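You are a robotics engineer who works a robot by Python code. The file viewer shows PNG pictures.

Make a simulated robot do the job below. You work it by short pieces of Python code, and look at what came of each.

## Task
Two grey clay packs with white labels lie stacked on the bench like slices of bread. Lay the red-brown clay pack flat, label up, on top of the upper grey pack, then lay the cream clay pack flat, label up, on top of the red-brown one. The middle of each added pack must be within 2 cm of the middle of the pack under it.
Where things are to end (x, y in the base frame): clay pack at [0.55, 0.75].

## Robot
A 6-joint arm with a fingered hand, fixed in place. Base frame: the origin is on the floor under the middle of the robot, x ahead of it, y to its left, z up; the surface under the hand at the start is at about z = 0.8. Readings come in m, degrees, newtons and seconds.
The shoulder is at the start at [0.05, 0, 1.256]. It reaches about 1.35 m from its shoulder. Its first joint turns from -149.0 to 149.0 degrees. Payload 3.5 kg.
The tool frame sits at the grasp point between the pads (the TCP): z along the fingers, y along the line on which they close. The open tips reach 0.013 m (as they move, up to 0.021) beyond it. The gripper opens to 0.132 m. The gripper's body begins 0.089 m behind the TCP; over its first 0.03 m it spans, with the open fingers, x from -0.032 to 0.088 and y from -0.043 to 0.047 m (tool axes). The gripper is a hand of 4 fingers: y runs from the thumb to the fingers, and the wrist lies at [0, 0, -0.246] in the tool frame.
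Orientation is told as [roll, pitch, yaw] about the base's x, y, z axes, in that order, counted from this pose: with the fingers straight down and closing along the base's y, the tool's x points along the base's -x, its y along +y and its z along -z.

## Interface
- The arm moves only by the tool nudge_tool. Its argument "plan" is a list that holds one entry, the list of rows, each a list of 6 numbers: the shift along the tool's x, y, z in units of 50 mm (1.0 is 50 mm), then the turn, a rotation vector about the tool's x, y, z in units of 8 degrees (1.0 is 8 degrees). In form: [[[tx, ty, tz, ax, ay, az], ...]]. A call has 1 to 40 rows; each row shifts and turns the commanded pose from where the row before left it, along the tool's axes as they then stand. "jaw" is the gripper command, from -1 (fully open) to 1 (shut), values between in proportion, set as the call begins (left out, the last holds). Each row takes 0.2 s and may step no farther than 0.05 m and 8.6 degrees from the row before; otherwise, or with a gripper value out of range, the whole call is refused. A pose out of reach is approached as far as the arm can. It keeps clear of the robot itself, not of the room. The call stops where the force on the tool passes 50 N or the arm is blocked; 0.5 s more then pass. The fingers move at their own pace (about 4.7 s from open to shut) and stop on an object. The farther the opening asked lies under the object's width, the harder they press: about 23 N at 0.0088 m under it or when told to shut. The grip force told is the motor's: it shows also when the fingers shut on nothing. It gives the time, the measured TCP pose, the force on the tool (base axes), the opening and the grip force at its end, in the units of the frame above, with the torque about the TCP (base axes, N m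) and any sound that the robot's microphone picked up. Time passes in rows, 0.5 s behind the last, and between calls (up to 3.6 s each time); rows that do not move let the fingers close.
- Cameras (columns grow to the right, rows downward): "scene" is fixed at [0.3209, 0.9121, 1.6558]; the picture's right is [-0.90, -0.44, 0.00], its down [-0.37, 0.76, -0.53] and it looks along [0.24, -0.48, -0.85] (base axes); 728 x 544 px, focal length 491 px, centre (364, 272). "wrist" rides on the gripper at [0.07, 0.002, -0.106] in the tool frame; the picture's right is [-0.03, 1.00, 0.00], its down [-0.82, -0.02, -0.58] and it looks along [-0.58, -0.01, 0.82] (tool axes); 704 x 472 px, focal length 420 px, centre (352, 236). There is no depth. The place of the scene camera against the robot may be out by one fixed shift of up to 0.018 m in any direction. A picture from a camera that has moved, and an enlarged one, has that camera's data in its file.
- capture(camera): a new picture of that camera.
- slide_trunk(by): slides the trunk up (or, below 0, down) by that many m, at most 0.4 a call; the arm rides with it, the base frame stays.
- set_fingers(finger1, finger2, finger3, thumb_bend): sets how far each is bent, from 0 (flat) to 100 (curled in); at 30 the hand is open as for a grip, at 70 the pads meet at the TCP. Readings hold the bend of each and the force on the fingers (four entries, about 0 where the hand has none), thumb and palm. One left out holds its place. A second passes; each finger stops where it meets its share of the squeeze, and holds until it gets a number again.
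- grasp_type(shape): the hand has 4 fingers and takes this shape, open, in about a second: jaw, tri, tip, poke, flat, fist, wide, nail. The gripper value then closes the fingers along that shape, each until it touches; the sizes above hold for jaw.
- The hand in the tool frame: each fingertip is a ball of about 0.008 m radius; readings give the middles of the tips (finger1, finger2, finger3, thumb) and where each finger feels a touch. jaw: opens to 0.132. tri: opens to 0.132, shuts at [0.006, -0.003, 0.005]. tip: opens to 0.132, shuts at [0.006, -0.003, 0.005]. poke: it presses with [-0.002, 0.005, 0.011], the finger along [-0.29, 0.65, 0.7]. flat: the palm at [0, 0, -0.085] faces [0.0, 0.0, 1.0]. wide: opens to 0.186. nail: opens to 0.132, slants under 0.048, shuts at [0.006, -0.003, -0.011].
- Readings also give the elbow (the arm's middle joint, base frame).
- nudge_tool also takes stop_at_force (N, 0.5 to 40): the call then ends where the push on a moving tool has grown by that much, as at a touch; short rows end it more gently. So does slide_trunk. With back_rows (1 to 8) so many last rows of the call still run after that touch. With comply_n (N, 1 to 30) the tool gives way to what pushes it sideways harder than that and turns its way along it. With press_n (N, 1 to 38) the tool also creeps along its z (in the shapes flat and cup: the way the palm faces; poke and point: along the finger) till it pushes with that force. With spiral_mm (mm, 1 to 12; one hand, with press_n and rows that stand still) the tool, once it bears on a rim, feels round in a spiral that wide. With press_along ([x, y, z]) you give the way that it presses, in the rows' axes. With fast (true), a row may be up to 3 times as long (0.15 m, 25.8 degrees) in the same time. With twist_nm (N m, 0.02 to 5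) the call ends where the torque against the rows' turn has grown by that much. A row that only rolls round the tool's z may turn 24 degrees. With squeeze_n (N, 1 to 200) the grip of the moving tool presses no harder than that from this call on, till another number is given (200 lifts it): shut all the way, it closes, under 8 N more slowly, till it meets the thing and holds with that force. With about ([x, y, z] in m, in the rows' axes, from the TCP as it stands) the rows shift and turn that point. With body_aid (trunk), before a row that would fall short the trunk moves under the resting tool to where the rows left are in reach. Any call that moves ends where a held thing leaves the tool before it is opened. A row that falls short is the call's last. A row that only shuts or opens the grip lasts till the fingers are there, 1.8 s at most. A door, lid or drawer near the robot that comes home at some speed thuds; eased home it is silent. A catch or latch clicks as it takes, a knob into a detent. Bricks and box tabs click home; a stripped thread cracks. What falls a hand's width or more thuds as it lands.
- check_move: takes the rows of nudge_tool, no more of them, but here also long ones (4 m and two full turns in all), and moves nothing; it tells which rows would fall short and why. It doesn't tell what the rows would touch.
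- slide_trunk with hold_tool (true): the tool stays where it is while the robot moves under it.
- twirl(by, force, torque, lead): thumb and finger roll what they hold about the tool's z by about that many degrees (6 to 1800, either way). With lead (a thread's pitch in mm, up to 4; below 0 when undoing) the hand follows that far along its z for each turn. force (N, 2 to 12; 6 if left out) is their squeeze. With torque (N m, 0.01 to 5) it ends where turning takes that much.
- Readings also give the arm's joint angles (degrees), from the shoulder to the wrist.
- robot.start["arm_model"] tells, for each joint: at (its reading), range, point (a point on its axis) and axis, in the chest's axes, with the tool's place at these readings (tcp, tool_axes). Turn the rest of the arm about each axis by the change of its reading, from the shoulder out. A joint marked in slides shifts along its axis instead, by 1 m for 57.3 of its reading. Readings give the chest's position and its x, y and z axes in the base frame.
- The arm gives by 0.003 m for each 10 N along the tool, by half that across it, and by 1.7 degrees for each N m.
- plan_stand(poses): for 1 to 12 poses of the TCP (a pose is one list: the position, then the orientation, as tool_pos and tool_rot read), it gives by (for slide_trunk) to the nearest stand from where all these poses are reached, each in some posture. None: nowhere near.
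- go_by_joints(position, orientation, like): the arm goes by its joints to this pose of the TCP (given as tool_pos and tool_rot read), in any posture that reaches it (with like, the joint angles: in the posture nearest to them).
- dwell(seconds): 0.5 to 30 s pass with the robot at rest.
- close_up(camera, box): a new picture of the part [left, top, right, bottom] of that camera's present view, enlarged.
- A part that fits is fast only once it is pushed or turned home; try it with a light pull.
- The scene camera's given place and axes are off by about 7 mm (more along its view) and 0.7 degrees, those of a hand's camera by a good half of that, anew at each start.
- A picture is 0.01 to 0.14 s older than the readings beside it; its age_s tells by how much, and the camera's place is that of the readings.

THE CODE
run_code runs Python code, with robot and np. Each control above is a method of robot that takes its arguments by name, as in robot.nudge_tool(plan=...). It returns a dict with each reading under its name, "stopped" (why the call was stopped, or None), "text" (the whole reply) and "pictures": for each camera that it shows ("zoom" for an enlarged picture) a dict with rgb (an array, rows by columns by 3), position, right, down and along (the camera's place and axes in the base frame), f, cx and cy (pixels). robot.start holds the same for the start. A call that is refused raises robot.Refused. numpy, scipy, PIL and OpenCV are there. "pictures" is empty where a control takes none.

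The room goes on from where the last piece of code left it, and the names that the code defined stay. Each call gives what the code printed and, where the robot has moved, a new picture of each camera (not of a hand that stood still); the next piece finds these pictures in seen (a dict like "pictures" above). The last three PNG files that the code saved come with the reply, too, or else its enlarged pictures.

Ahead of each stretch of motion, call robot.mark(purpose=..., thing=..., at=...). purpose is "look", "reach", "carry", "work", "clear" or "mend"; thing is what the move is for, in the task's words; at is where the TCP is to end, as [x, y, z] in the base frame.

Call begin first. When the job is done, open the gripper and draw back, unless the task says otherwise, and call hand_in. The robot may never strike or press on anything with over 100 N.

Request:
begin()

```text
The code runs in /workdir/runs/start0.
time_s: 0.0
tool_pos: [0.7111, 0.3822, 1.01]
tool_rot: [0.0, 0.1, 0.0]
force: [0.0, 0.0, 0.5]
torque: [0.0, -0.03, 0.01]
opening: 0.1319
gripper_force: 0.2
shape: jaw
bend: [30.0, 30.0, 30.0, 30.0]
finger forces: [0.0, 0.1, 0.0, 0.1, 0.1, 0.0]
fingertips: [[0.0176, 0.0739, 0.0051], [-0.0177, 0.074, 0.0049], [-0.0178, -0.0738, 0.0048], [0.0174, -0.0745, 0.0058]]
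joint angles: [-30.1, 0.0, 7.7, 8.6, 0.0, -90.0, -59.9]
elbow: [0.6271, 0.3336, 1.2559]
trunk travel left (down, up): [-0.921, 0.049]
chest position: [-0.0, 0.0004, 1.2559]
chest axes: [[1.0, -0.0002, 0.0], [0.0002, 1.0, 0.0], [0.0, 0.0, 1.0]]
at 0 s; pictures: scene, wrist
```

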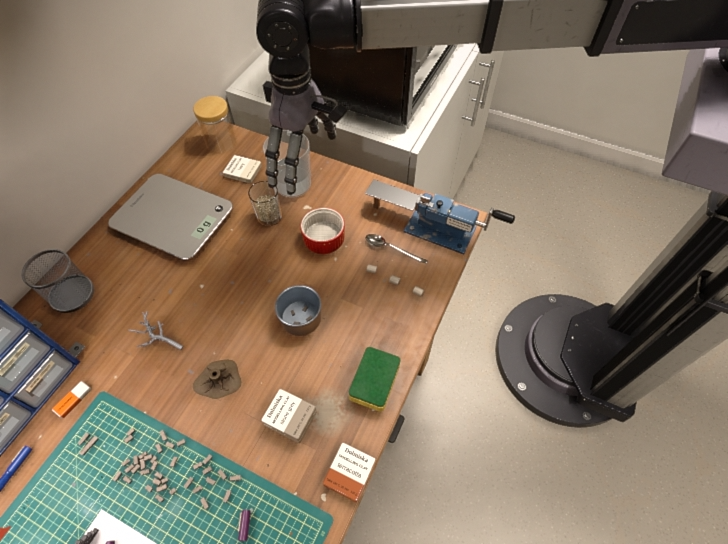

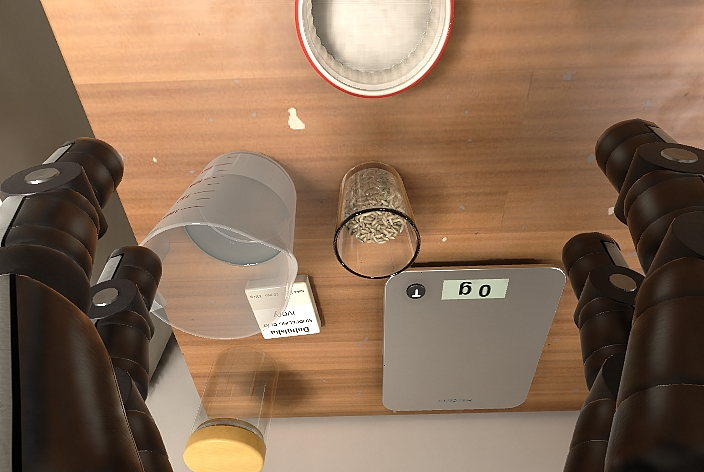

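```python
from PIL import Image
import json
print({k:v for k,v in robot.start.items() if k not in('pictures','text')})
S=robot.start['pictures']
for k,v in S.items(): print(k,{a:b for a,b in v.items() if a!='rgb'})
z1=robot.close_up(camera='scene',box=[250,375,390,510])
z2=robot.close_up(camera='scene',box=[185,115,325,230])
z3=robot.close_up(camera='wrist',box=[220,250,350,360])
for z in (z1,z2,z3):
    print({a:(b if a!='rgb' else b.shape) for a,b in z['pictures']['zoom'].items()})
```

```text
{'stopped': None, 'time_s': 0.0, 'tool_pos': [0.7111, 0.3822, 1.01], 'tool_rot': [0.0, 0.1, 0.0], 'force': [0.0, 0.0, 0.5], 'torque': [0.0, -0.03, 0.01], 'opening': 0.1319, 'gripper_force': 0.2, 'shape': 'jaw', 'bend': [30.0, 30.0, 30.0, 30.0], 'finger forces': [0.0, 0.1, 0.0, 0.1, 0.1, 0.0], 'fingertips': [[0.0176, 0.0739, 0.0051], [-0.0177, 0.074, 0.0049], [-0.0178, -0.0738, 0.0048], [0.0174, -0.0745, 0.0058]], 'joint angles': [-30.1, 0.0, 7.7, 8.6, 0.0, -90.0, -59.9], 'elbow': [0.6271, 0.3336, 1.2559], 'trunk travel left (down, up)': [-0.921, 0.049], 'chest position': [-0.0, 0.0004, 1.2559], 'chest axes': [[1.0, -0.0002, 0.0], [0.0002, 1.0, 0.0], [0.0, 0.0, 1.0]], 'arm_model': {'at': [-30.07, 0.0, 7.69, 8.58, -0.01, -90.0, -59.92], 'range': [[-147.0, 147.0], [0.0, 0.0], [0.0, 18.0], [0.0, 18.0], [-164.0, 164.0], [-115.0, 115.0], [-172.0, 172.0]], 'point': [[0.05, 0.0, -0.11], [0.05, 0.0, 0.0], [0.4778, 0.2476, 0.0], [0.6246, 0.3326, 0.0], [0.6246, 0.3326, 0.0], [0.7111, 0.3827, 0.0], [0.7111, 0.3827, -0.065]], 'axis': [[0.0, 0.0, -1.0], [0.0, 0.0, 0.0], [0.8654, 0.501, 0.0], [0.8654, 0.501, 0.0], [0.8654, 0.501, 0.0], [0.501, -0.8654, 0.0001], [0.0, -0.0001, -1.0]], 'slides': [False, False, True, True, False, False, False], 'tcp': [0.7111, 0.3827, -0.2463], 'tool_axes': [[-1.0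, 0.0001, 0.0], [0.0001, 1.0, -0.0001], [0.0, -0.0001, -1.0]]}}
scene {'position': array([0.3209, 0.9121, 1.6558]), 'right': array([-0.8973, -0.4415,  0.    ]), 'down': array([-0.3737,  0.7595, -0.5326]), 'along': array([ 0.2351, -0.4779, -0.8464]), 'f': 490.6, 'cx': 364.0, 'cy': 272.0, 'age_s': 0.097}
wrist {'position': array([0.6416, 0.385 , 1.1158]), 'right': array([ 2.550e-02,  9.997e-01, -9.000e-04]), 'down': array([ 0.8164, -0.0203,  0.5771]), 'along': array([ 0.5769, -0.0154, -0.8167]), 'f': 420.0, 'cx': 352.0, 'cy': 236.0, 'age_s': 0.039}
{'position': array([0.3209, 0.9121, 1.6558]), 'right': array([-0.8973, -0.4415,  0.    ]), 'down': array([-0.3737,  0.7595, -0.5326]), 'along': array([ 0.2351, -0.4779, -0.8464]), 'f': 1977.1, 'cx': 541.3, 'cy': -415.1, 'age_s': 0.097, 'rgb': (544, 728, 3)}
{'position': array([0.3209, 0.9121, 1.6558]), 'right': array([-0.8973, -0.4415,  0.    ]), 'down': array([-0.3737,  0.7595, -0.5326]), 'along': array([ 0.2351, -0.4779, -0.8464]), 'f': 2320.9, 'cx': 879.6, 'cy': 742.7, 'age_s': 0.097, 'rgb': (544, 728, 3)}
{'position': array([0.6416, 0.385 , 1.1158]), 'right': array([ 2.550e-02,  9.997e-01, -9.000e-04]), 'down': array([ 0.8164, -0.0203,  0.5771]), 'along': array([ 0.5769, -0.0154, -0.8167]), 'f': 1802.2, 'cx': 639.5, 'cy': -60.1, 'age_s': 0.039, 'rgb': (472, 704, 3)}
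at 0 s; pictures: 002_zoom.png, 003_zoom.png, 004_zoom.png
```

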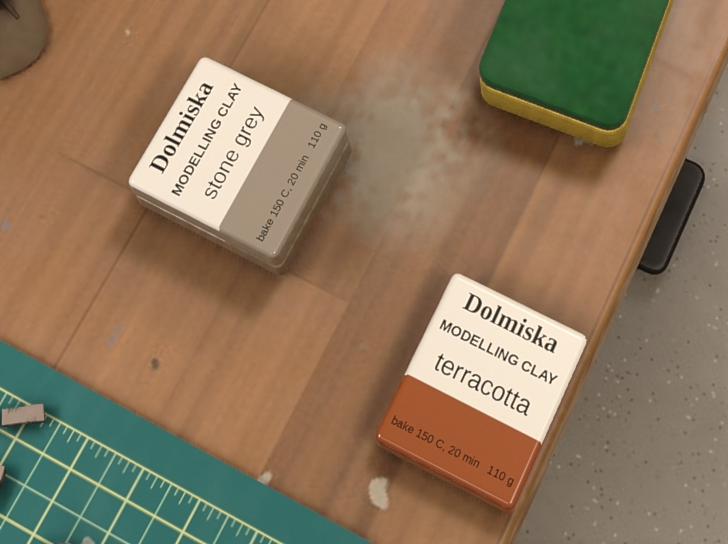

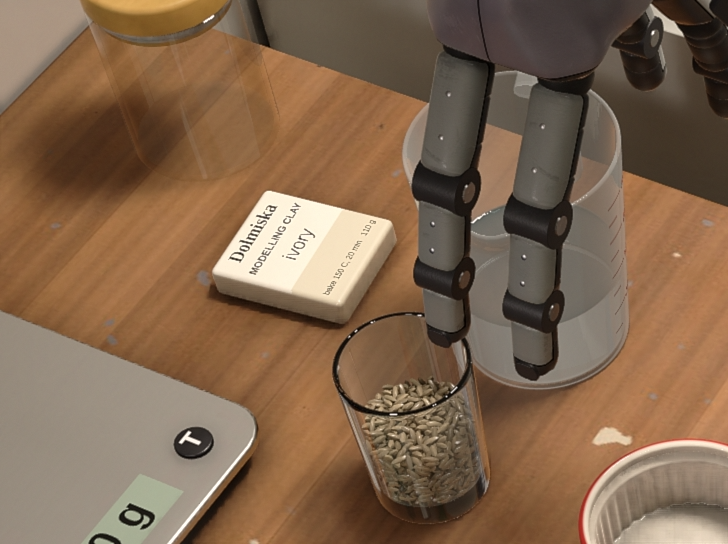

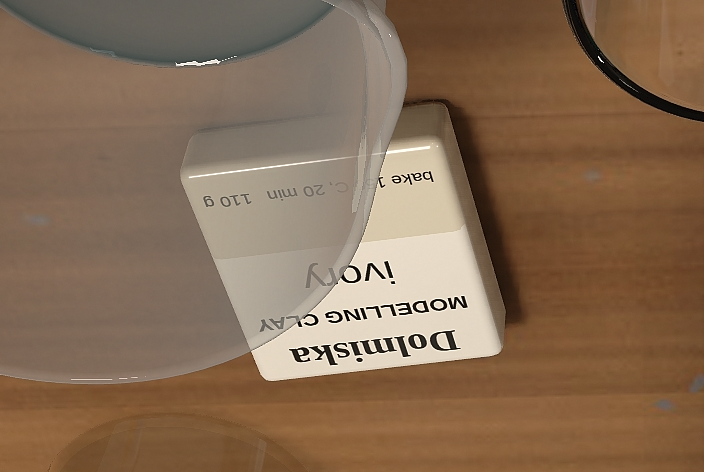

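```python
np.set_printoptions(precision=4,suppress=True)
def ray(P,u,v):
    d=P['along']+P['right']*(u-P['cx'])/P['f']+P['down']*(v-P['cy'])/P['f']
    return np.array(P['position']),d/np.linalg.norm(d)
def onz(P,u,v,z):
    o,d=ray(P,u,v); return o+d*(z-o[2])/d[2]
def proj(P,p):
    d=np.array(p)-P['position']; w=d@P['along']
    return np.array([P['cx']+P['f']*(d@P['right'])/w,P['cy']+P['f']*(d@P['down'])/w])
def tri(*obs):
    A=np.zeros((3,3));b=np.zeros(3)
    rs=[ray(*o) for o in obs]
    for o,d in rs:
        M=np.eye(3)-np.outer(d,d);A+=M;b+=M@o
    p=np.linalg.solve(A,b)
    return p,[np.linalg.norm(np.cross(p-o,d)) for o,d in rs]
Z1,Z2,Z3=[z['pictures']['zoom'] for z in (z1,z2,z3)]
for a,b in [((267,189),(263,383)),((210,276),(506,354)),((341,307),(447,140)),((398,222),(180,173))]:
    print(tri((Z2,*a),(Z3,*b)))
print('T btn',tri((Z2,194,443),(S['wrist'],415.5,291)))
print('stain',tri((Z2,612,437),(S['wrist'],295,120)))
print('stain2',tri((Z2,677,255),(S['wrist'],154.5,160)))
for z in (0.815,0.82):
    print('terra',z,[onz(Z1,*a,z) for a in [(455,272),(588,334),(511,503),(376,436)]])
for z in (0.83,0.84):
    print('grey',z,[onz(Z1,*a,z) for a in [(203,55),(348,126),(276,262),(127,185)]])
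z4=robot.close_up(camera='scene',box=[240,375,345,455])
z5=robot.close_up(camera='scene',box=[300,432,405,512])
z6=robot.close_up(camera='scene',box=[170,80,350,240])
```

```text
(array([0.9649, 0.2894, 0.8319]), [np.float64(0.0012555655137391208), np.float64(0.001255565513738613)])
(array([0.9613, 0.3461, 0.8267]), [np.float64(0.0018794245849106858), np.float64(0.0018794245849107314)])
(array([0.8901, 0.3387, 0.8317]), [np.float64(0.0019487983909982373), np.float64(0.0019487983909979498)])
(array([0.8912, 0.2844, 0.8388]), [np.float64(0.0022596747780316184), np.float64(0.0022596747780313817)])
T btn (array([0.9066, 0.4368, 0.8279]), [np.float64(0.0015486345791715862), np.float64(0.0015486345791715424)])
stain (array([0.7466, 0.3389, 0.8113]), [np.float64(0.003520160120149168), np.float64(0.0035201601201490474)])
stain2 (array([0.7727, 0.2283, 0.8172]), [np.float64(0.003981321021270448), np.float64(0.0039813210212706574)])
terra 0.815 [array([0.4386, 0.7534, 0.815 ]), array([0.3789, 0.7512, 0.815 ]), array([0.3788, 0.821 , 0.815 ]), array([0.4376, 0.823 , 0.815 ])]
terra 0.82 [array([0.4379, 0.7544, 0.82  ]), array([0.3786, 0.7522, 0.82  ]), array([0.3785, 0.8216, 0.82  ]), array([0.4369, 0.8235, 0.82  ])]
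grey 0.83 [array([0.5753, 0.7239, 0.83  ]), array([0.5045, 0.7233, 0.83  ]), array([0.5035, 0.7848, 0.83  ]), array([0.5746, 0.7852, 0.83  ])]
grey 0.84 [array([0.5722, 0.7262, 0.84  ]), array([0.5022, 0.7256, 0.84  ]), array([0.5013, 0.7864, 0.84  ]), array([0.5715, 0.7868, 0.84  ])]
at 0 s; pictures: 005_zoom.png, 006_zoom.png, 007_zoom.png
```

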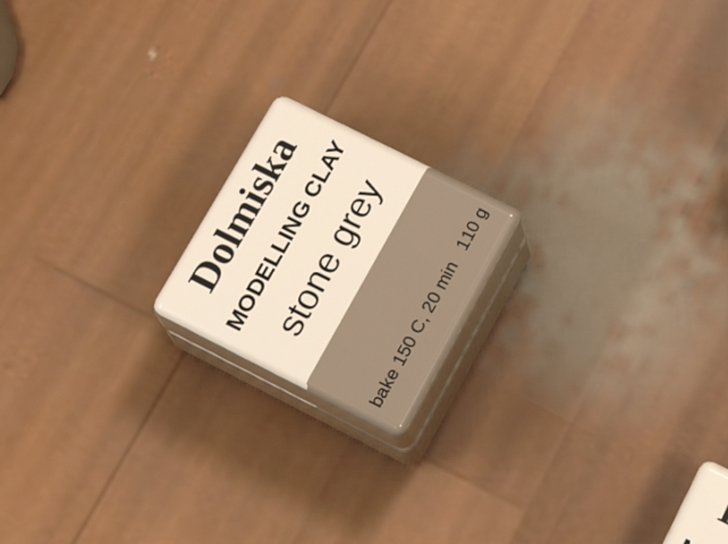

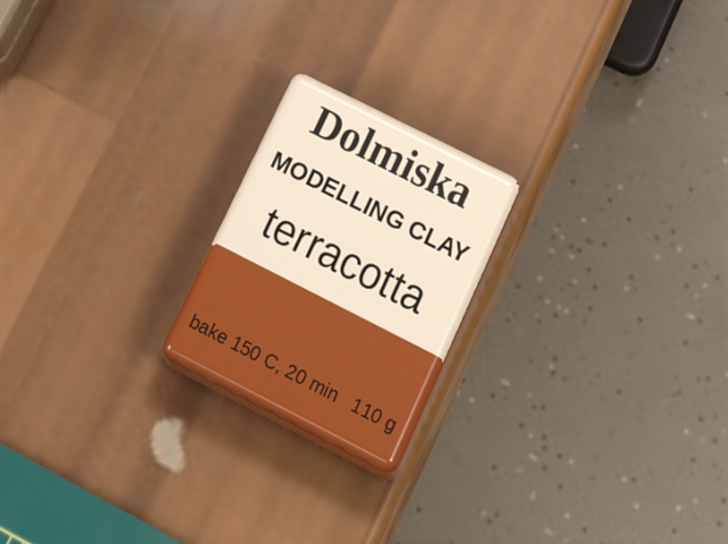

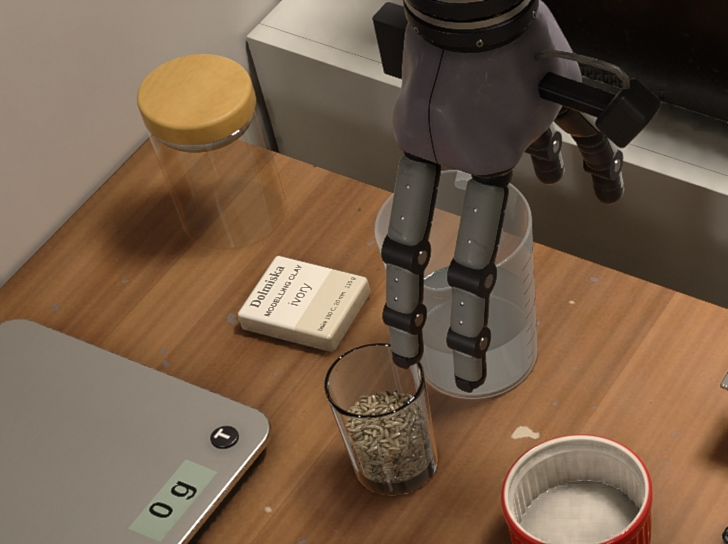

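```python
from scipy.spatial.transform import Rotation as Rot, Slerp
from scipy.interpolate import BSpline
R0=np.array([[-1,0,0],[0,1,0],[0,0,-1.]])
def Rm(rpy): return Rot.from_euler('xyz',rpy,degrees=True).as_matrix()@R0
cur=dict(p=np.array(robot.start['tool_pos']),rpy=np.array(robot.start['tool_rot']))
def rows_from(poses,p=None,R=None):
    p=cur['p'].copy() if p is None else p; R=Rm(cur['rpy']) if R is None else R
    rows=[]
    for q,Q in poses:
        t=R.T@(q-p)/0.05; a=np.degrees(Rot.from_matrix(R.T@Q).as_rotvec())/8
        rows.append([float(x) for x in (*t,*a)]); p,R=q,Q
    return rows
def path(ctrl,rpy,step=0.04,astep=7.5,rs=(0,1),nmin=3):
    # clamped B-spline through the control polygon, eased in and out
    P=np.array([cur['p']]+[np.array(c,float) for c in ctrl]); k=min(len(P)-1,2)
    kn=np.r_[[0]*k,np.linspace(0,1,len(P)-k+1),[1]*k]
    C=BSpline(kn,P,k)(np.linspace(0,1,600)); s=np.r_[0,np.cumsum(np.linalg.norm(np.diff(C,axis=0),axis=1))]; L=s[-1]
    a0=cur['rpy'].copy(); a1=np.array(rpy,float)
    for n in range(nmin,41):
        t=np.arange(1,n+1)/n; e=0.25
        u=np.where(t<e,t**2/(2*e),np.where(t>1-e,1-e-(1-t)**2/(2*e),t-e/2))/(1-e)
        pts=np.stack([np.interp(u*L,s,C[:,i]) for i in range(3)],1)
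        w=np.clip((u-rs[0])/(rs[1]-rs[0]),0,1)
        poses=[(q,Rm(a0+(a1-a0)*x)) for q,x in zip(pts,w)]
        rows=np.array(rows_from(poses))
        if np.linalg.norm(rows[:,:3],axis=1).max()*0.05<=step and np.linalg.norm(rows[:,3:],axis=1).max()*8<=astep: break
    return rows.tolist(),poses
def upd(r,show=True):
    cur['p']=np.array(r['tool_pos']); cur['rpy']=np.array(r['tool_rot']); cur['r']=r
    if show: print(r['text'])
    return r
rows,poses=path([(0.45,0.74,1.0),(0.414,0.785,0.92)],(0,0,-88.5),step=0.045)
print(len(rows)); print(np.array([p for p,_ in poses]))
print(robot.check_move(plan=[rows])['text'])
# fingertips in the scene picture
Z6=z6['pictures']['zoom']
for t in robot.start['fingertips']:
    w=cur['p']+Rm(cur['rpy'])@np.array(t); print(w,proj(Z6,w),proj(S['wrist'],w))
```

```text
16
[[0.7079 0.3866 1.0099]
 [0.6984 0.3996 1.0095]
 [0.6825 0.4214 1.0087]
 [0.6603 0.4518 1.0072]
 [0.6349 0.4866 1.0052]
 [0.6095 0.5213 1.0025]
 [0.5841 0.5559 0.9991]
 [0.5587 0.5905 0.9949]
 [0.5334 0.625  0.9897]
 [0.5081 0.6593 0.9831]
 [0.483  0.6933 0.9745]
 [0.4582 0.7266 0.963 ]
 [0.4373 0.7547 0.9491]
 [0.4233 0.773  0.9352]
 [0.4161 0.7824 0.9242]
 [0.414  0.785  0.92  ]]
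would fall short: row 4, 5, 6, 7, 8, 9, 10, 11, 12, 13, 14, 15, 16 (row 4: the arm can't take that pose from this posture; short by 0.02 m and 3.0 degrees; no clear posture reaches the last pose from here; with body_aid the robot looks for a place from which the rows are in reach)
fingertips at the last pose, as now bent (base frame): [[0.488, 0.805, 0.914], [0.489, 0.769, 0.914], [0.341, 0.766, 0.914], [0.34, 0.802, 0.914]]
[0.6935 0.4561 1.0049] [458.5424 382.2226] [607.0567 154.869 ]
[0.7288 0.4562 1.0051] [399.7794 359.32  ] [573.0764 253.5501]
[0.7289 0.3084 1.0052] [540.0064 181.0645] [132.2134 262.5652]
[0.6937 0.3077 1.0042] [595.9731 201.021 ] [ 91.6518 166.3497]
at 0 s; pictures: scene, wrist
```

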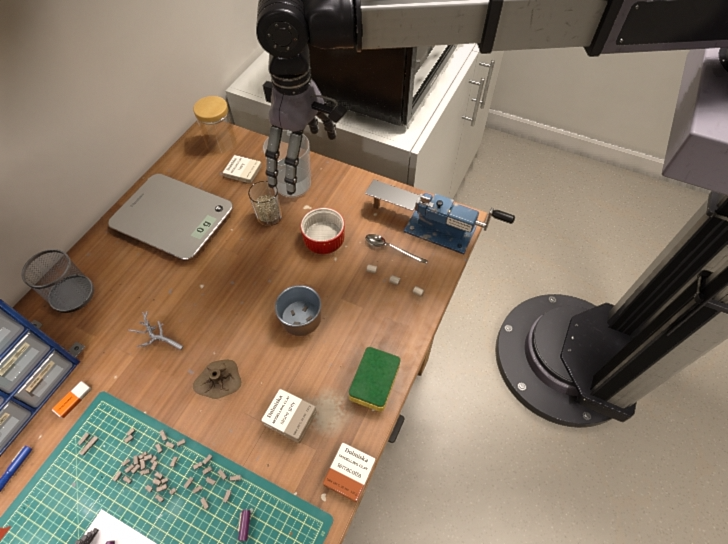

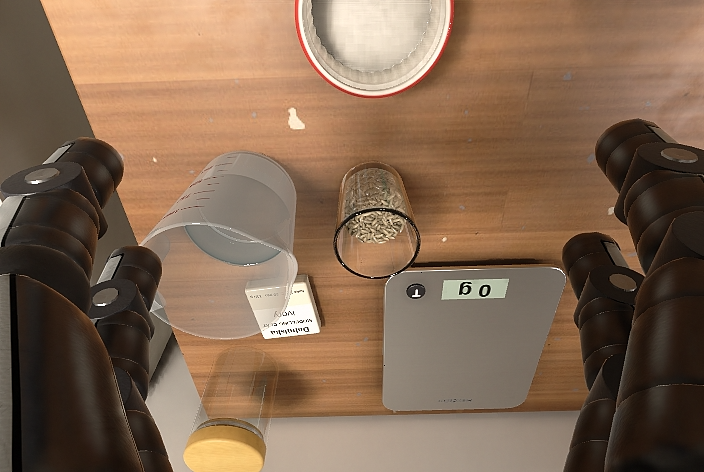

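```python
rows,poses=path([(0.414,0.785,1.01)],(0,0,-88.5),step=0.045)
print('level',robot.check_move(plan=[rows])['text'])
for dz in (0.002,0.005,0.01,0.02,0.03,0.05,0.1,0.2,-0.02):
    print(dz,robot.check_move(plan=[[[0,0,dz/0.05,0,0,0]]])['text'].split('\n')[0])
for P in ([0.414,0.785,0.92,0,0,-88.5],[0.414,0.785,0.822,0,0,-88.5],[0.93,0.315,0.822,0,0,180],[0.55,0.75,0.86,0,0,0]):
    print(robot.plan_stand(poses=[P])['text'])
```

```text
level every row is in reach
fingertips at the last pose, as now bent (base frame): [[0.487, 0.805, 1.005], [0.488, 0.769, 1.005], [0.34, 0.766, 1.004], [0.339, 0.802, 1.004]]
0.002 every row is in reach
0.005 would fall short: row 1 (row 1: the arm can't take that pose from this posture; short by 0.005 m and 0.0 degrees; no clear posture reaches the last pose from here; with body_aid the robot looks for a place from which the rows are in reach)
0.01 would fall short: row 1 (row 1: the arm can't take that pose from this posture; short by 0.01 m and 0.0 degrees; no clear posture reaches the last pose from here; with body_aid the robot looks for a place from which the rows are in reach)
0.02 would fall short: row 1 (row 1: the arm can't take that pose from this posture; short by 0.02 m and 0.0 degrees; no clear posture reaches the last pose from here; with body_aid the robot looks for a place from which the rows are in reach)
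0.03 would fall short: row 1 (row 1: the arm can't take that pose from this posture; short by 0.03 m and 0.0 degrees; no clear posture reaches the last pose from here; with body_aid the robot looks for a place from which the rows are in reach)
0.05 would fall short: row 1 (row 1: the arm can't take that pose from this posture; short by 0.049 m and 0.0 degrees; the last pose is in reach with the trunk moved by -0.05 m; with body_aid the robot looks for a place from which the rows are in reach)
0.1 would fall short: row 1 (row 1: the arm can't take that pose from this posture; short by 0.099 m and 0.0 degrees; the last pose is in reach with the trunk moved by -0.1 m; with body_aid the robot looks for a place from which the rows are in reach)
0.2 would fall short: row 1 (row 1: the arm can't take that pose from this posture; short by 0.199 m and 0.0 degrees; the last pose is in reach with the trunk moved by -0.2 m; with body_aid the robot looks for a place from which the rows are in reach)
-0.02 would fall short: row 1 (row 1: the arm can't take that pose from this posture; short by 0.02 m and 0.0 degrees; no clear posture reaches the last pose from here; with body_aid the robot looks for a place from which the rows are in reach)
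by: None
by: None
by: None
by: None
at 0 s; pictures: scene, wrist
```

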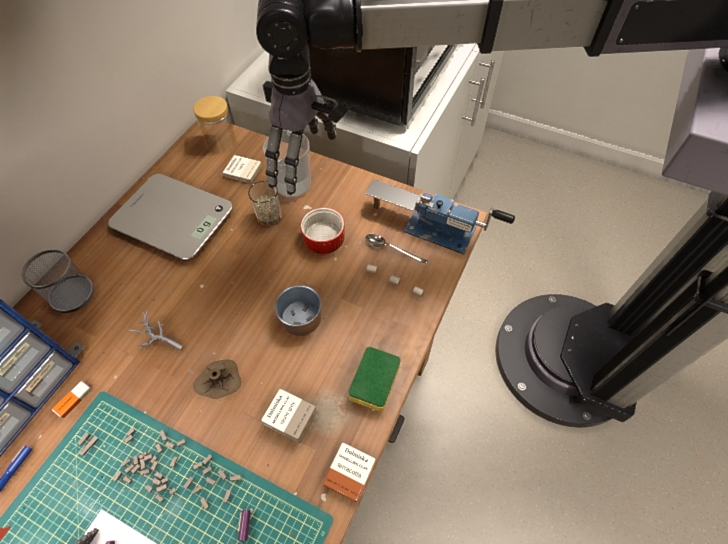

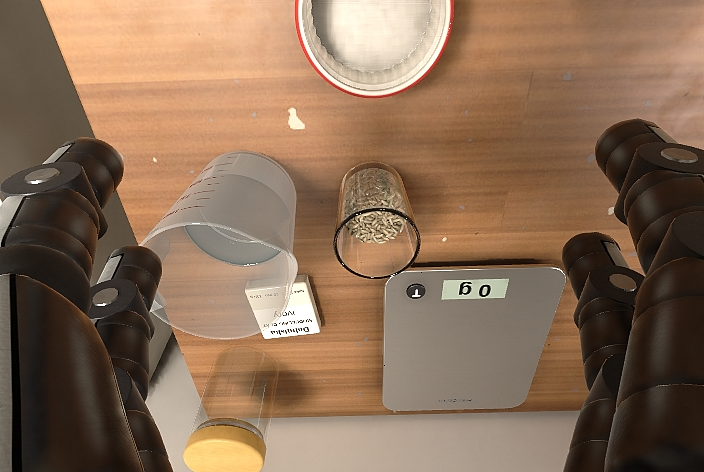

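```python
robot.mark(purpose='reach',thing='red-brown clay pack',at=[0.412,0.790,0.825])
rows,poses=path([(0.412,0.790,cur['p'][2])],(0,0,-88.2),step=0.045)
r=upd(robot.nudge_tool(plan=[rows],jaw=-0.42))
A=r['pictures']; rA=r
print(A.keys())
```

```text
time_s: 3.7
tool_pos: [0.4127, 0.7892, 1.0104]
tool_rot: [0.1, 0.1, -88.3]
force: [0.2, -0.9, -0.4]
torque: [0.03, 0.03, 0.02]
opening: 0.0913
gripper_force: 0.1
shape: jaw
bend: [42.0, 42.0, 42.0, 43.0]
finger forces: [0.0, 0.0, 0.0, 0.0, 0.0, 0.1]
fingertips: [[0.0176, 0.0551, 0.0056], [-0.019, 0.0546, 0.0061], [-0.0186, -0.0546, 0.0066], [0.0175, -0.0553, 0.0049]]
joint angles: [-65.4, 0.0, 10.7, 11.5, -0.2, -90.0, 63.6]
elbow: [0.3693, 0.6982, 1.258]
joints allow a turn about the tool's z of: [100.0, -230.0]
trunk travel left (down, up): [-0.921, 0.049]
chest position: [-0.0, 0.0003, 1.2559]
chest axes: [[1.0, 0.0001, 0.0], [-0.0001, 1.0, 0.0001], [0.0, -0.0001, 1.0]]
dict_keys([])
at 4 s; pictures: scene, wrist
```

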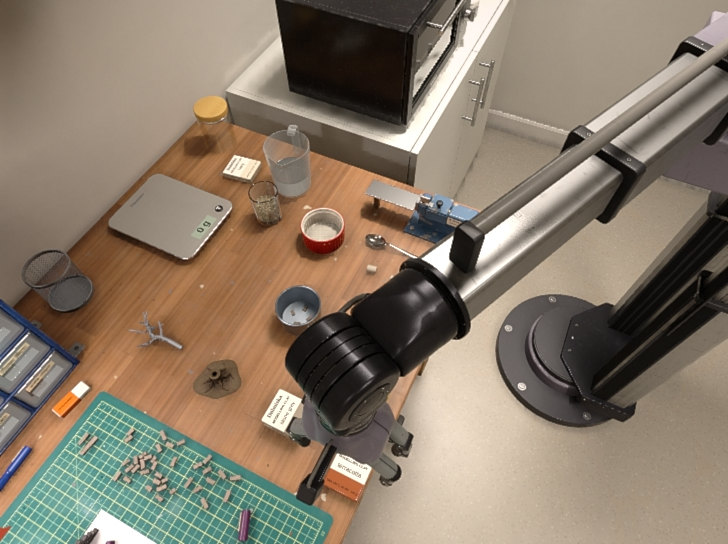

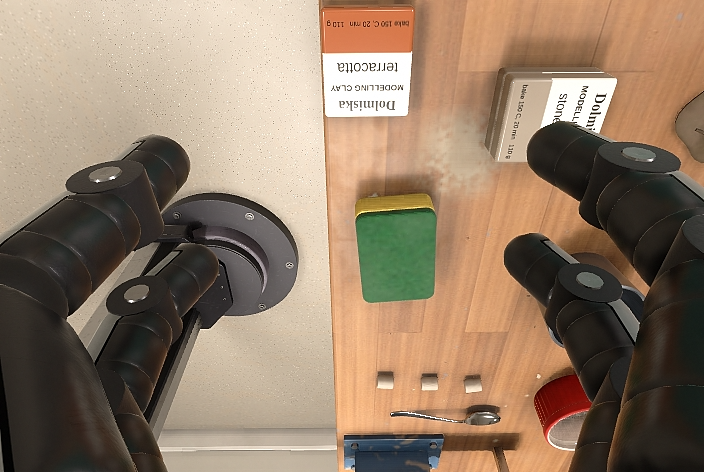

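```python
A=dict(seen)
print({a:b for a,b in A['wrist'].items() if a!='rgb'})
def cu(cam,box): return robot.close_up(camera=cam,box=box)['pictures']['zoom']
A1=cu('wrist',[270,0,464,130]); A2=cu('wrist',[460,50,654,180]); A3=cu('scene',[170,80,370,230])
```

```text
{'position': array([0.4132, 0.8597, 1.1156]), 'right': array([1.    , 0.004 , 0.0052]), 'down': array([ 0.0003, -0.8167,  0.5771]), 'along': array([ 0.0065, -0.5771, -0.8167]), 'f': 420.0, 'cx': 352.0, 'cy': 236.0, 'age_s': 0.033}
at 4 s; pictures: 027_zoom.png, 028_zoom.png, 029_zoom.png
```

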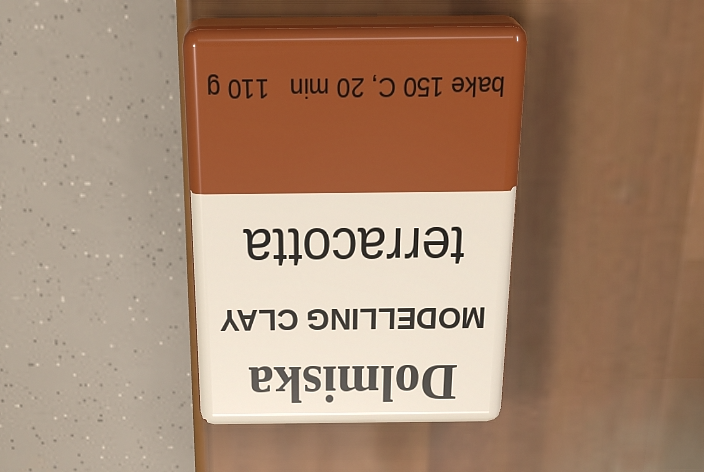

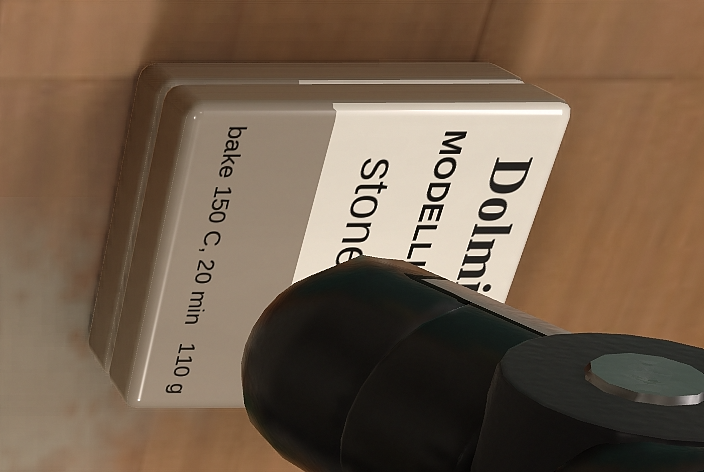

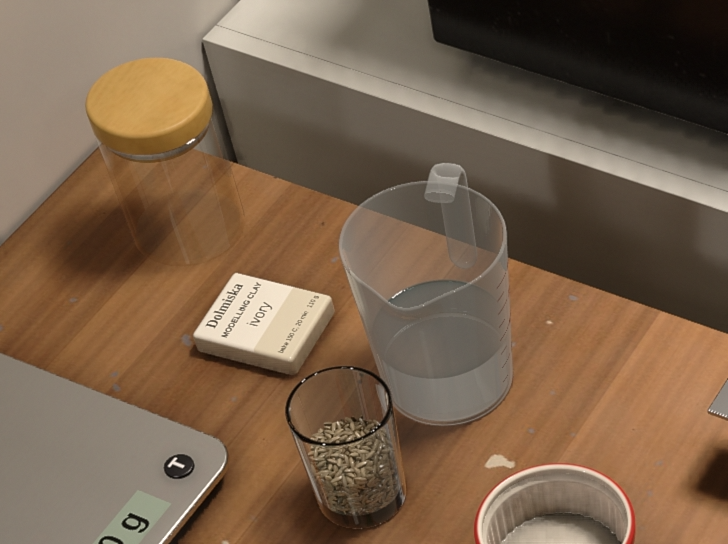

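```python
for z in (0.815,0.82,0.825):
    c=np.array([onz(A1,*a,z) for a in [(184,27),(528,25),(500,423),(202,424)]]); print(z,c,c.mean(0))
for z in (0.835,0.84):
    c=np.array([onz(A2,*a,z) for a in [(187,102),(573,102),(127,408)]]); print(z,c,(c[1]+c[2])/2)
r=upd(robot.slide_trunk(by=-0.135))
B1=robot.capture(camera='wrist')['pictures']['wrist']
```

```text
0.815 [[0.3951 0.8244 0.815 ]
 [0.4551 0.8249 0.815 ]
 [0.4559 0.7541 0.815 ]
 [0.3959 0.7538 0.815 ]] [0.4255 0.7893 0.815 ]
0.82 [[0.3954 0.825  0.82  ]
 [0.4544 0.8255 0.82  ]
 [0.4552 0.7559 0.82  ]
 [0.3962 0.7555 0.82  ]] [0.4253 0.7904 0.82  ]
0.825 [[0.3957 0.8255 0.825 ]
 [0.4537 0.826  0.825 ]
 [0.4545 0.7576 0.825 ]
 [0.3965 0.7573 0.825 ]] [0.4251 0.7916 0.825 ]
0.835 [[0.5182 0.7867 0.835 ]
 [0.5873 0.7869 0.835 ]
 [0.5195 0.7272 0.835 ]] [0.5534 0.757  0.835 ]
0.84 [[0.5164 0.788  0.84  ]
 [0.5842 0.7882 0.84  ]
 [0.5176 0.7295 0.84  ]] [0.5509 0.7589 0.84  ]
time_s: 5.8
tool_pos: [0.4121, 0.7886, 0.8756]
tool_rot: [0.1, 0.1, -88.2]
force: [-0.5, 0.0, -1.0]
torque: [-0.01, 0.0, 0.03]
opening: 0.0913
gripper_force: 0.0
shape: jaw
bend: [42.0, 42.0, 42.0, 43.0]
finger forces: [0.1, 0.0, 0.0, 0.1, 0.0, 0.0]
fingertips: [[0.0176, 0.0551, 0.0056], [-0.019, 0.0546, 0.0061], [-0.0186, -0.0546, 0.0066], [0.0175, -0.0553, 0.0049]]
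joint angles: [-65.4, 0.0, 10.7, 11.5, -0.1, -90.0, 63.6]
elbow: [0.3719, 0.6984, 1.1239]
trunk travel left (down, up): [-0.786, 0.184]
chest position: [-0.0012, -0.0002, 1.1211]
chest axes: [[1.0, 0.0, 0.0], [0.0, 1.0, 0.0001], [0.0, -0.0001, 1.0]]
at 6 s; pictures: scene, wrist
```

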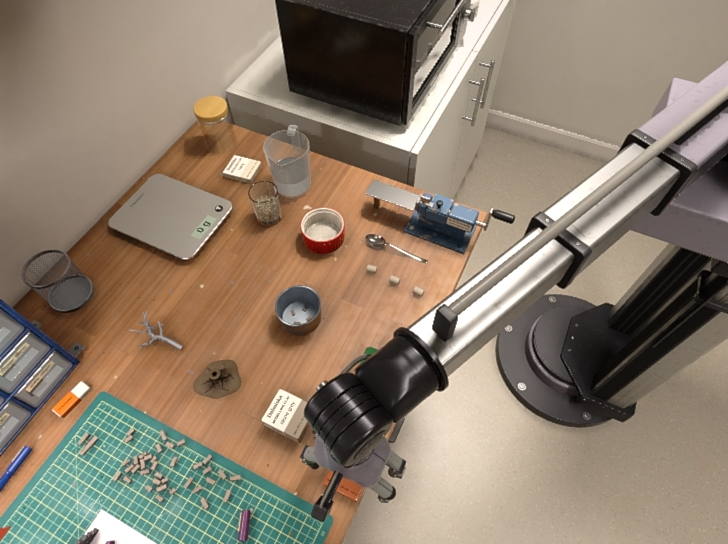

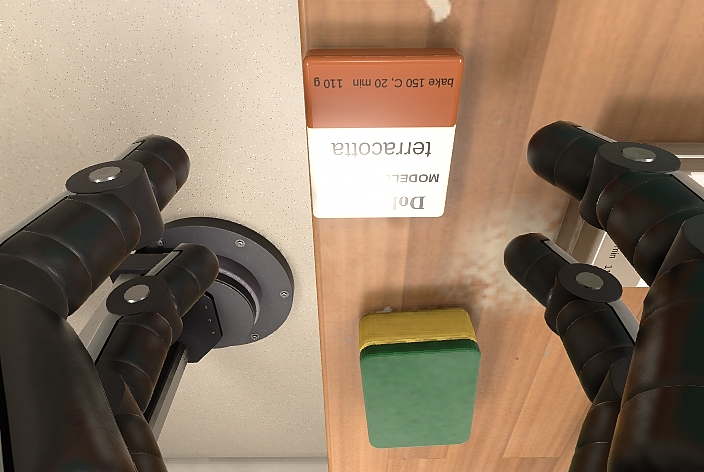

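```python
import cv2
B=dict(seen)
B1=cu('wrist',[235,35,533,235])
def ortho(P,z,x0,x1,y0,y1,res=0.0002):
    xs=np.arange(x0,x1,res); ys=np.arange(y1,y0,-res)
    X,Y=np.meshgrid(xs,ys); D=np.stack([X,Y,np.full_like(X,z)],-1)-P['position']
    w=D@P['along']; U=P['cx']+P['f']*(D@P['right'])/w; V=P['cy']+P['f']*(D@P['down'])/w
    return cv2.remap(np.ascontiguousarray(P['rgb']).astype(np.uint8),(U-0.5).astype(np.float32),(V-0.5).astype(np.float32),cv2.INTER_LINEAR)
def g(im): 
    a=cv2.cvtColor(im,cv2.COLOR_RGB2GRAY).astype(np.float32); return cv2.GaussianBlur(a,(0,0),2)-cv2.GaussianBlur(a,(0,0),12)
for z in (0.81,0.815,0.82,0.825):
    a=g(ortho(A1,z,0.390,0.46,0.75,0.822)); b=g(ortho(B1,z,0.390,0.46,0.75,0.822))
    sh=cv2.phaseCorrelate(a,b)[0]
    W=np.array([[1,0,sh[0]],[0,1,sh[1]]],np.float32)
    try:
        cc,W=cv2.findTransformECC(a,b,W,cv2.MOTION_AFFINE,(3,200,1e-6))
        print(z,cc,W.ravel(),(W@np.array([175,180,1])-[175,180])*0.2)
    except Exception as e: print(z,'fail')
for t in cur['r']['fingertips']:
    w=cur['p']+Rm(cur['rpy'])@np.array(t); d=(w-B['wrist']['position'])@B['wrist']['along']; print(w,proj(B['wrist'],w),420*0.008/d)
im=B['wrist']['rgb'].copy().astype(np.uint8); im=cv2.resize(im,None,fx=2,fy=2,interpolation=cv2.INTER_CUBIC)
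def ball(im,P,w,rad,sc=2,col=(0,255,0)):
    d=w-P['position'];L=np.linalg.norm(d);d=d/L;e1=np.cross(d,[0,0,1.]);e1/=np.linalg.norm(e1);e2=np.cross(d,e1)
    rr=rad*L/np.sqrt(L*L-rad*rad)
    for a in np.linspace(0,6.283,60):
        q=proj(P,w+rr*(e1*np.cos(a)+e2*np.sin(a)))*sc; cv2.circle(im,(int(q[0]),int(q[1])),1,col,-1)
for t in cur['r']['fingertips']:
    ball(im,B['wrist'],cur['p']+Rm(cur['rpy'])@np.array(t),0.008)
Image.fromarray(im).save('o1.png'); Image.fromarray(B1['rgb'].astype(np.uint8)).save('o2.png')
```

```text
0.81 fail
0.815 fail
0.82 0.8652860067288549 [0.9899 0.0032 2.7579 0.0021 0.9912 5.4892] [0.3098 0.8547]
0.825 0.8649727524664559 [0.9752 0.0033 4.3365 0.0022 0.9766 2.6971] [ 0.1192 -0.2282]
[0.4666 0.8079 0.8701] [538.578  158.1639] 28.02262754712601
[0.4673 0.7713 0.8696] [511.3044 257.6453] 23.736635862900332
[0.3581 0.7683 0.8689] [189.2605 262.4439] 23.463123702709
[0.3563 0.8044 0.8706] [153.6137 168.6978] 27.795607408043487
at 6 s; pictures: o1.png, o2.png
```

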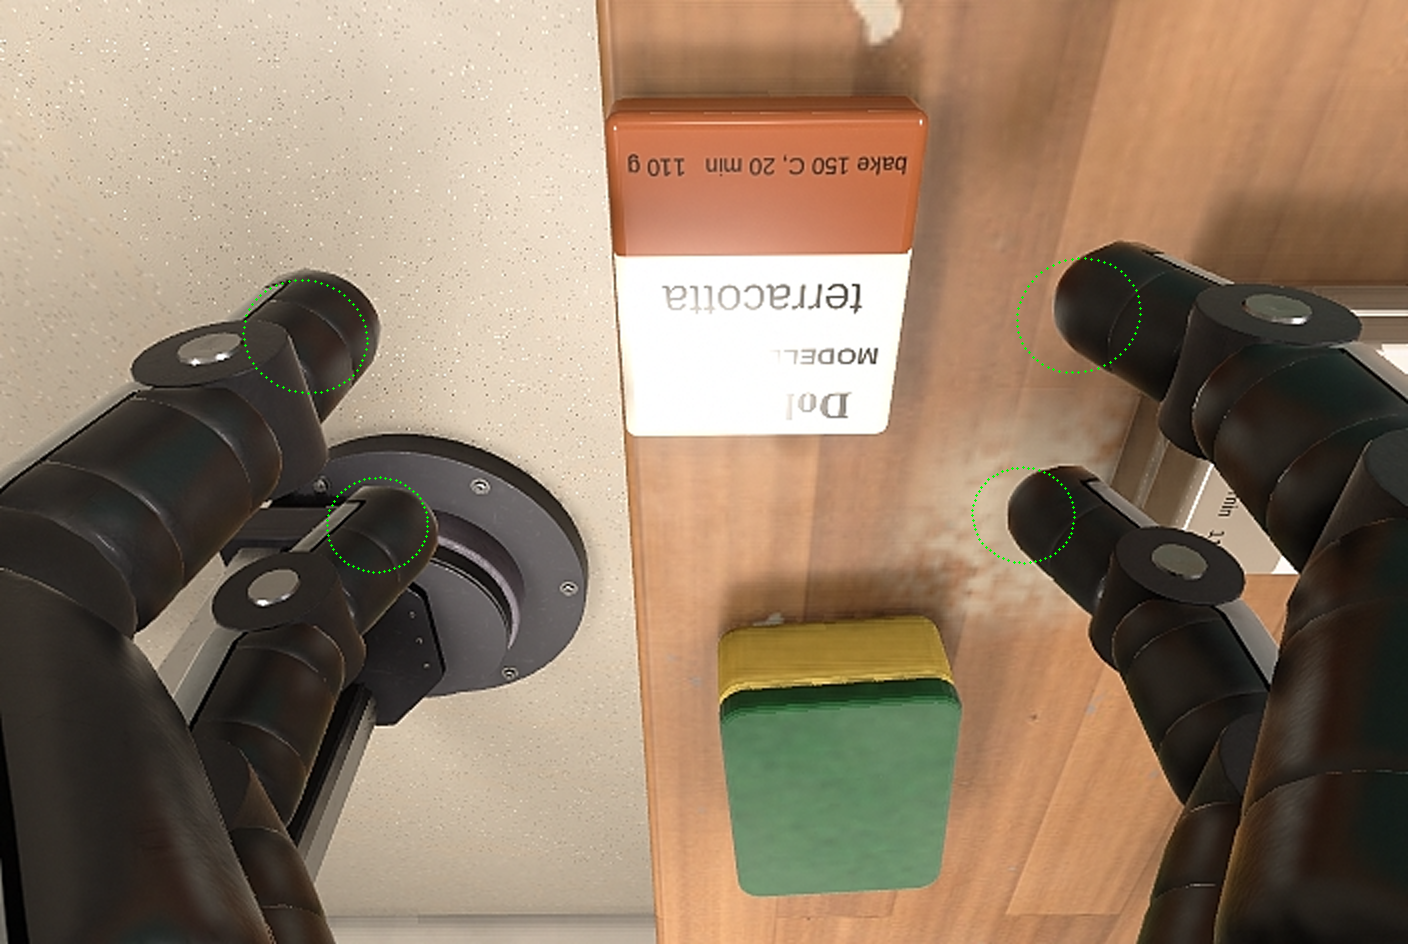

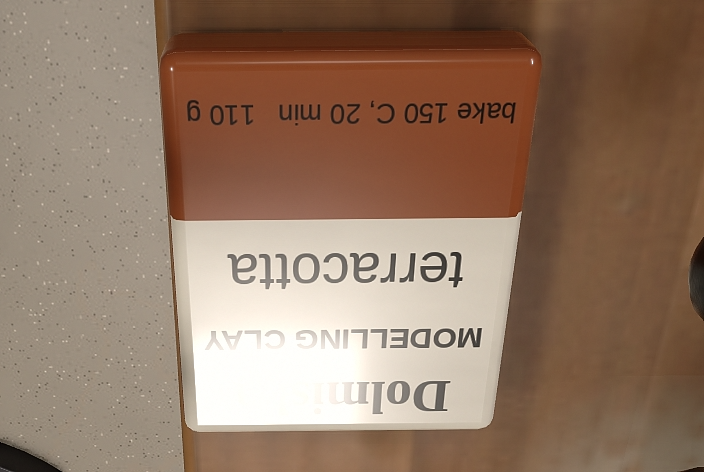

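```python
def height(Pa,Pb,box,zs,res=0.0003):
    for z in zs:
        a=g(ortho(Pa,z,*box,res=res)); b=g(ortho(Pb,z,*box,res=res))
        W=np.array([[1,0,0],[0,1,0]],np.float32)
        try:
            cc,W=cv2.findTransformECC(a,b,W,cv2.MOTION_TRANSLATION,(3,200,1e-6))
            print(z,round(cc,3),W[:,2]*res*1000)
        except Exception as e: print(z,'fail')
print('stain');height(A['wrist'],B['wrist'],(0.478,0.495,0.68,0.74),(0.795,0.80,0.805,0.81))
print('label');height(A1,B1,(0.398,0.452,0.775,0.82),(0.815,0.82,0.825))
print(tri((A['wrist'],375,193),(B['wrist'],385,309.5)))
for z in (0.815,0.817,0.82):
    c=np.array([onz(B1,*a,z) for a in [(158,54),(544,51),(493,429),(185,432)]]); print(z,c,c.mean(0))
for z in (0.80,0.802,0.804): print(z,onz(B1,350,32,z))
a=ortho(A['wrist'],0.80,0.38,0.62,0.58,0.86,res=0.0004);b=ortho(B['wrist'],0.80,0.38,0.62,0.58,0.86,res=0.0004)
Image.fromarray(np.hstack([a,b])).save('o1.png')
```

```text
stain
0.795 0.227 [-4.4527  1.2261]
0.8 0.953 [1.0645 2.7096]
0.805 0.945 [-0.108   0.9404]
0.81 0.676 [-1.4501 -1.1693]
label
0.815 0.975 [0.4284 1.8342]
0.82 0.966 [0.2287 0.8768]
0.825 0.911 [ 0.0475 -0.1106]
(array([0.4336, 0.6885, 0.8118]), [np.float64(0.0008000767576776435), np.float64(0.0008000767576777805)])
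0.815 [[0.3948 0.8224 0.815 ]
 [0.4555 0.8232 0.815 ]
 [0.4569 0.7525 0.815 ]
 [0.3957 0.7516 0.815 ]] [0.4257 0.7874 0.815 ]
0.817 [[0.395  0.8229 0.817 ]
 [0.455  0.8236 0.817 ]
 [0.4563 0.7538 0.817 ]
 [0.3959 0.7529 0.817 ]] [0.4256 0.7883 0.817 ]
0.82 [[0.3953 0.8235 0.82  ]
 [0.4542 0.8243 0.82  ]
 [0.4555 0.7558 0.82  ]
 [0.3962 0.7548 0.82  ]] [0.4253 0.7896 0.82  ]
0.8 [0.426  0.8228 0.8   ]
0.802 [0.4258 0.8232 0.802 ]
0.804 [0.4257 0.8236 0.804 ]
at 6 s; pictures: o1.png
```

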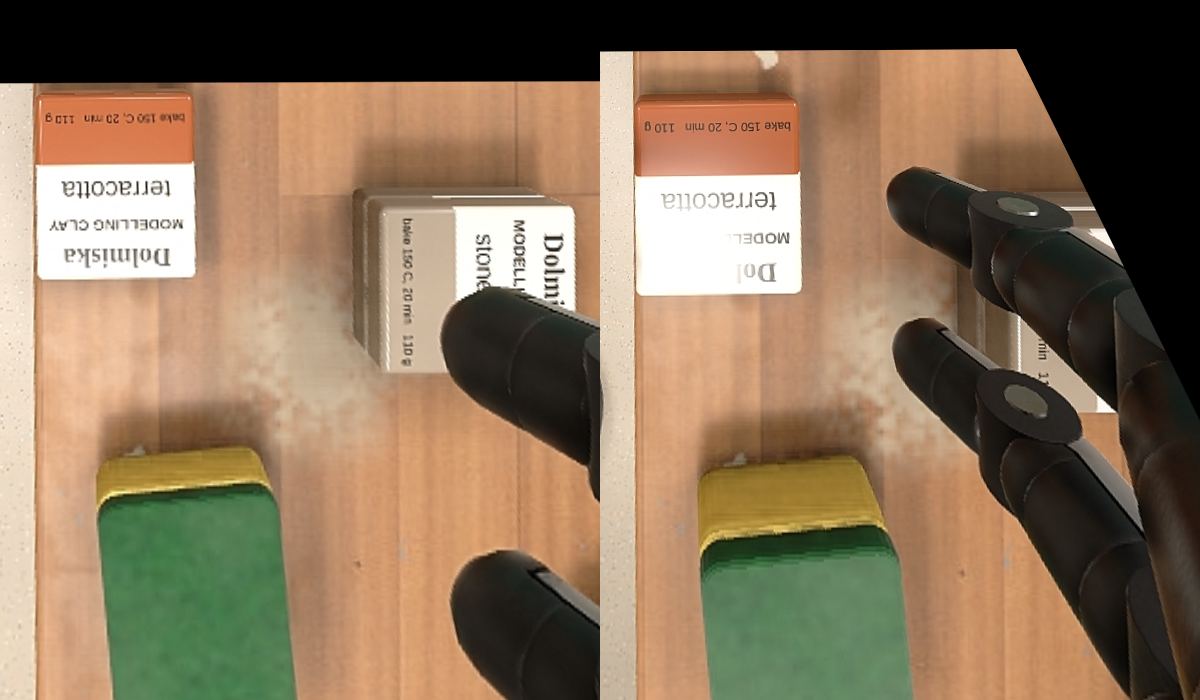

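```python
robot.mark(purpose='reach',thing='red-brown clay pack',at=[0.422,0.788,0.818])
rows,poses=path([(0.422,0.788,cur['p'][2])],(0,0,-89.4),nmin=2)
r=upd(robot.nudge_tool(plan=[rows]),False); print(cur['p'],cur['rpy'])
r=upd(robot.slide_trunk(by=0.8185-cur['p'][2],stop_at_force=3))
```

```text
[0.4225 0.7885 0.8747] [  0.1   0.  -89.2]
time_s: 10.5
tool_pos: [0.4226, 0.7885, 0.8193]
tool_rot: [0.1, 0.0, -89.2]
force: [-0.1, -0.1, -0.9]
torque: [-0.04, -0.01, 0.0]
opening: 0.0913
gripper_force: 0.0
shape: jaw
bend: [42.0, 42.0, 42.0, 43.0]
finger forces: [0.1, 0.0, 0.0, 0.0, 0.0, 0.0]
fingertips: [[0.0176, 0.0551, 0.0056], [-0.019, 0.0546, 0.0061], [-0.0186, -0.0546, 0.0066], [0.0175, -0.0553, 0.0049]]
joint angles: [-64.8, 0.0, 10.8, 11.6, -0.1, -89.9, 64.0]
elbow: [0.382, 0.6992, 1.0662]
trunk travel left (down, up): [-0.73, 0.24]
chest position: [-0.0005, 0.0005, 1.0646]
chest axes: [[1.0, 0.0, 0.0], [0.0, 1.0, -0.0001], [0.0, 0.0001, 1.0]]
at 10 s; pictures: scene, wrist
```

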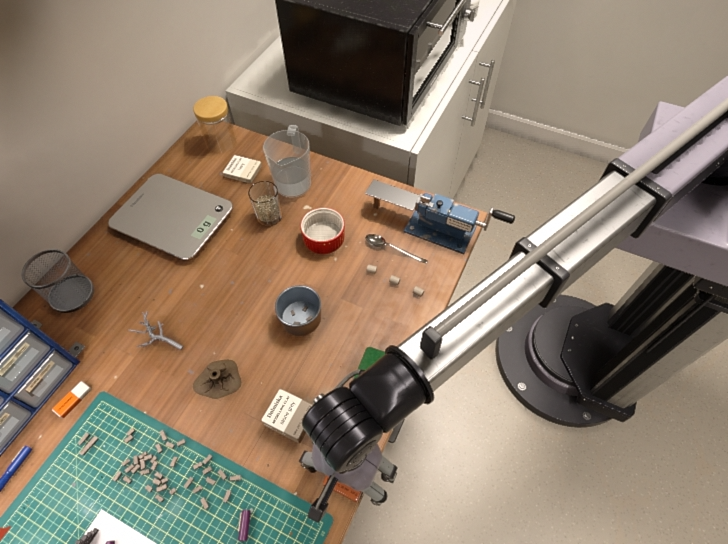

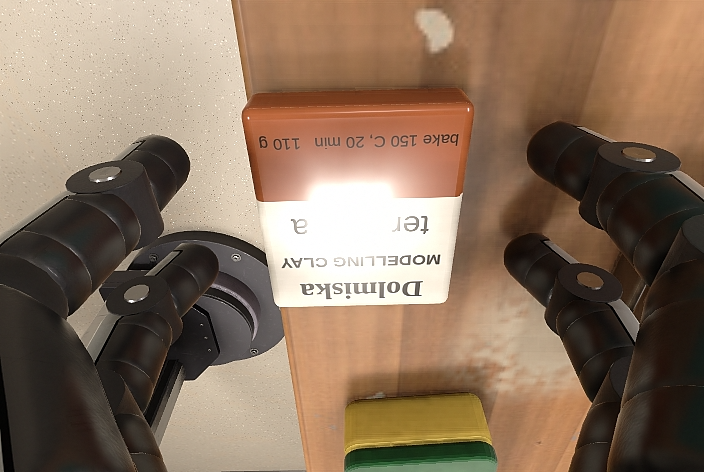

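```python
C=dict(seen)
C1=cu('wrist',[180,75,538,315])
def aff(Pa,Pb,box,zs,res=0.0002):
    for z in zs:
        a=g(ortho(Pa,z,*box,res=res)); b=g(ortho(Pb,z,*box,res=res))
        W=np.array([[1,0,0],[0,1,0]],np.float32)
        try:
            cc,W=cv2.findTransformECC(a,b,W,cv2.MOTION_TRANSLATION,(3,200,1e-6))
            cc,W=cv2.findTransformECC(a,b,W,cv2.MOTION_AFFINE,(3,200,1e-6))
            c=np.array(a.shape[::-1])/2
            print(z,round(cc,3),W[:,:2].ravel(),(W@np.r_[c,1]-c)*res*1000)
        except Exception as e: print(z,'fail')
print('A-C');aff(A1,C1,(0.397,0.454,0.805,0.821),(0.815,0.8175,0.82,0.8225))
print('B-C');aff(B1,C1,(0.397,0.454,0.805,0.821),(0.815,0.8175,0.82,0.8225))
print('bench B-C');height(B['wrist'],C['wrist'],(0.435,0.462,0.83,0.842),(0.795,0.80,0.805,0.81))
print('stain B-C');height(B['wrist'],C['wrist'],(0.478,0.505,0.69,0.715),(0.795,0.80,0.805,0.81))
for z in (0.815,0.817,0.82):
    c=np.array([onz(C['wrist'],*a,z) for a in [(240,107),(475,101),(446,304),(276,307)]]); print(z,c,c.mean(0))
```

```text
A-C
0.815 fail
0.8175 fail
0.82 0.81 [ 0.9967  0.0948 -0.0039  0.7985] [-0.3363  0.3268]
0.8225 0.787 [ 0.977   0.1254 -0.0033  0.821 ] [-0.0909 -0.3383]
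B-C
0.815 0.886 [ 1.019  -0.0084 -0.0016  0.8875] [-1.1089  0.66  ]
0.8175 0.896 [ 1.0097 -0.0009 -0.0028  0.8671] [-0.948   0.2111]
0.82 0.896 [ 1.0007  0.0186 -0.0029  0.865 ] [-0.7538 -0.2285]
0.8225 0.897 [ 0.9917  0.0128 -0.0024  0.8713] [-0.5788 -0.6471]
bench B-C
0.795 0.497 [-0.8403 -0.5573]
0.8 0.462 [-0.7552 -0.3316]
0.805 0.461 [-0.7394 -0.2919]
0.81 0.622 [-0.7324 -0.4249]
stain B-C
0.795 fail
0.8 0.388 [-0.2432  1.8863]
0.805 0.45 [-0.6143 -0.1687]
0.81 0.532 [-1.3868 -2.2935]
0.815 [[0.3937 0.8226 0.815 ]
 [0.4547 0.8235 0.815 ]
 [0.4558 0.7508 0.815 ]
 [0.3947 0.7501 0.815 ]] [0.4247 0.7867 0.815 ]
0.817 [[0.3942 0.8233 0.817 ]
 [0.4541 0.8241 0.817 ]
 [0.4552 0.7528 0.817 ]
 [0.3952 0.752  0.817 ]] [0.4247 0.7881 0.817 ]
0.82 [[0.395  0.8243 0.82  ]
 [0.4533 0.8251 0.82  ]
 [0.4543 0.7557 0.82  ]
 [0.396  0.755  0.82  ]] [0.4246 0.79   0.82  ]
at 10 s; pictures: 037_zoom.png
```

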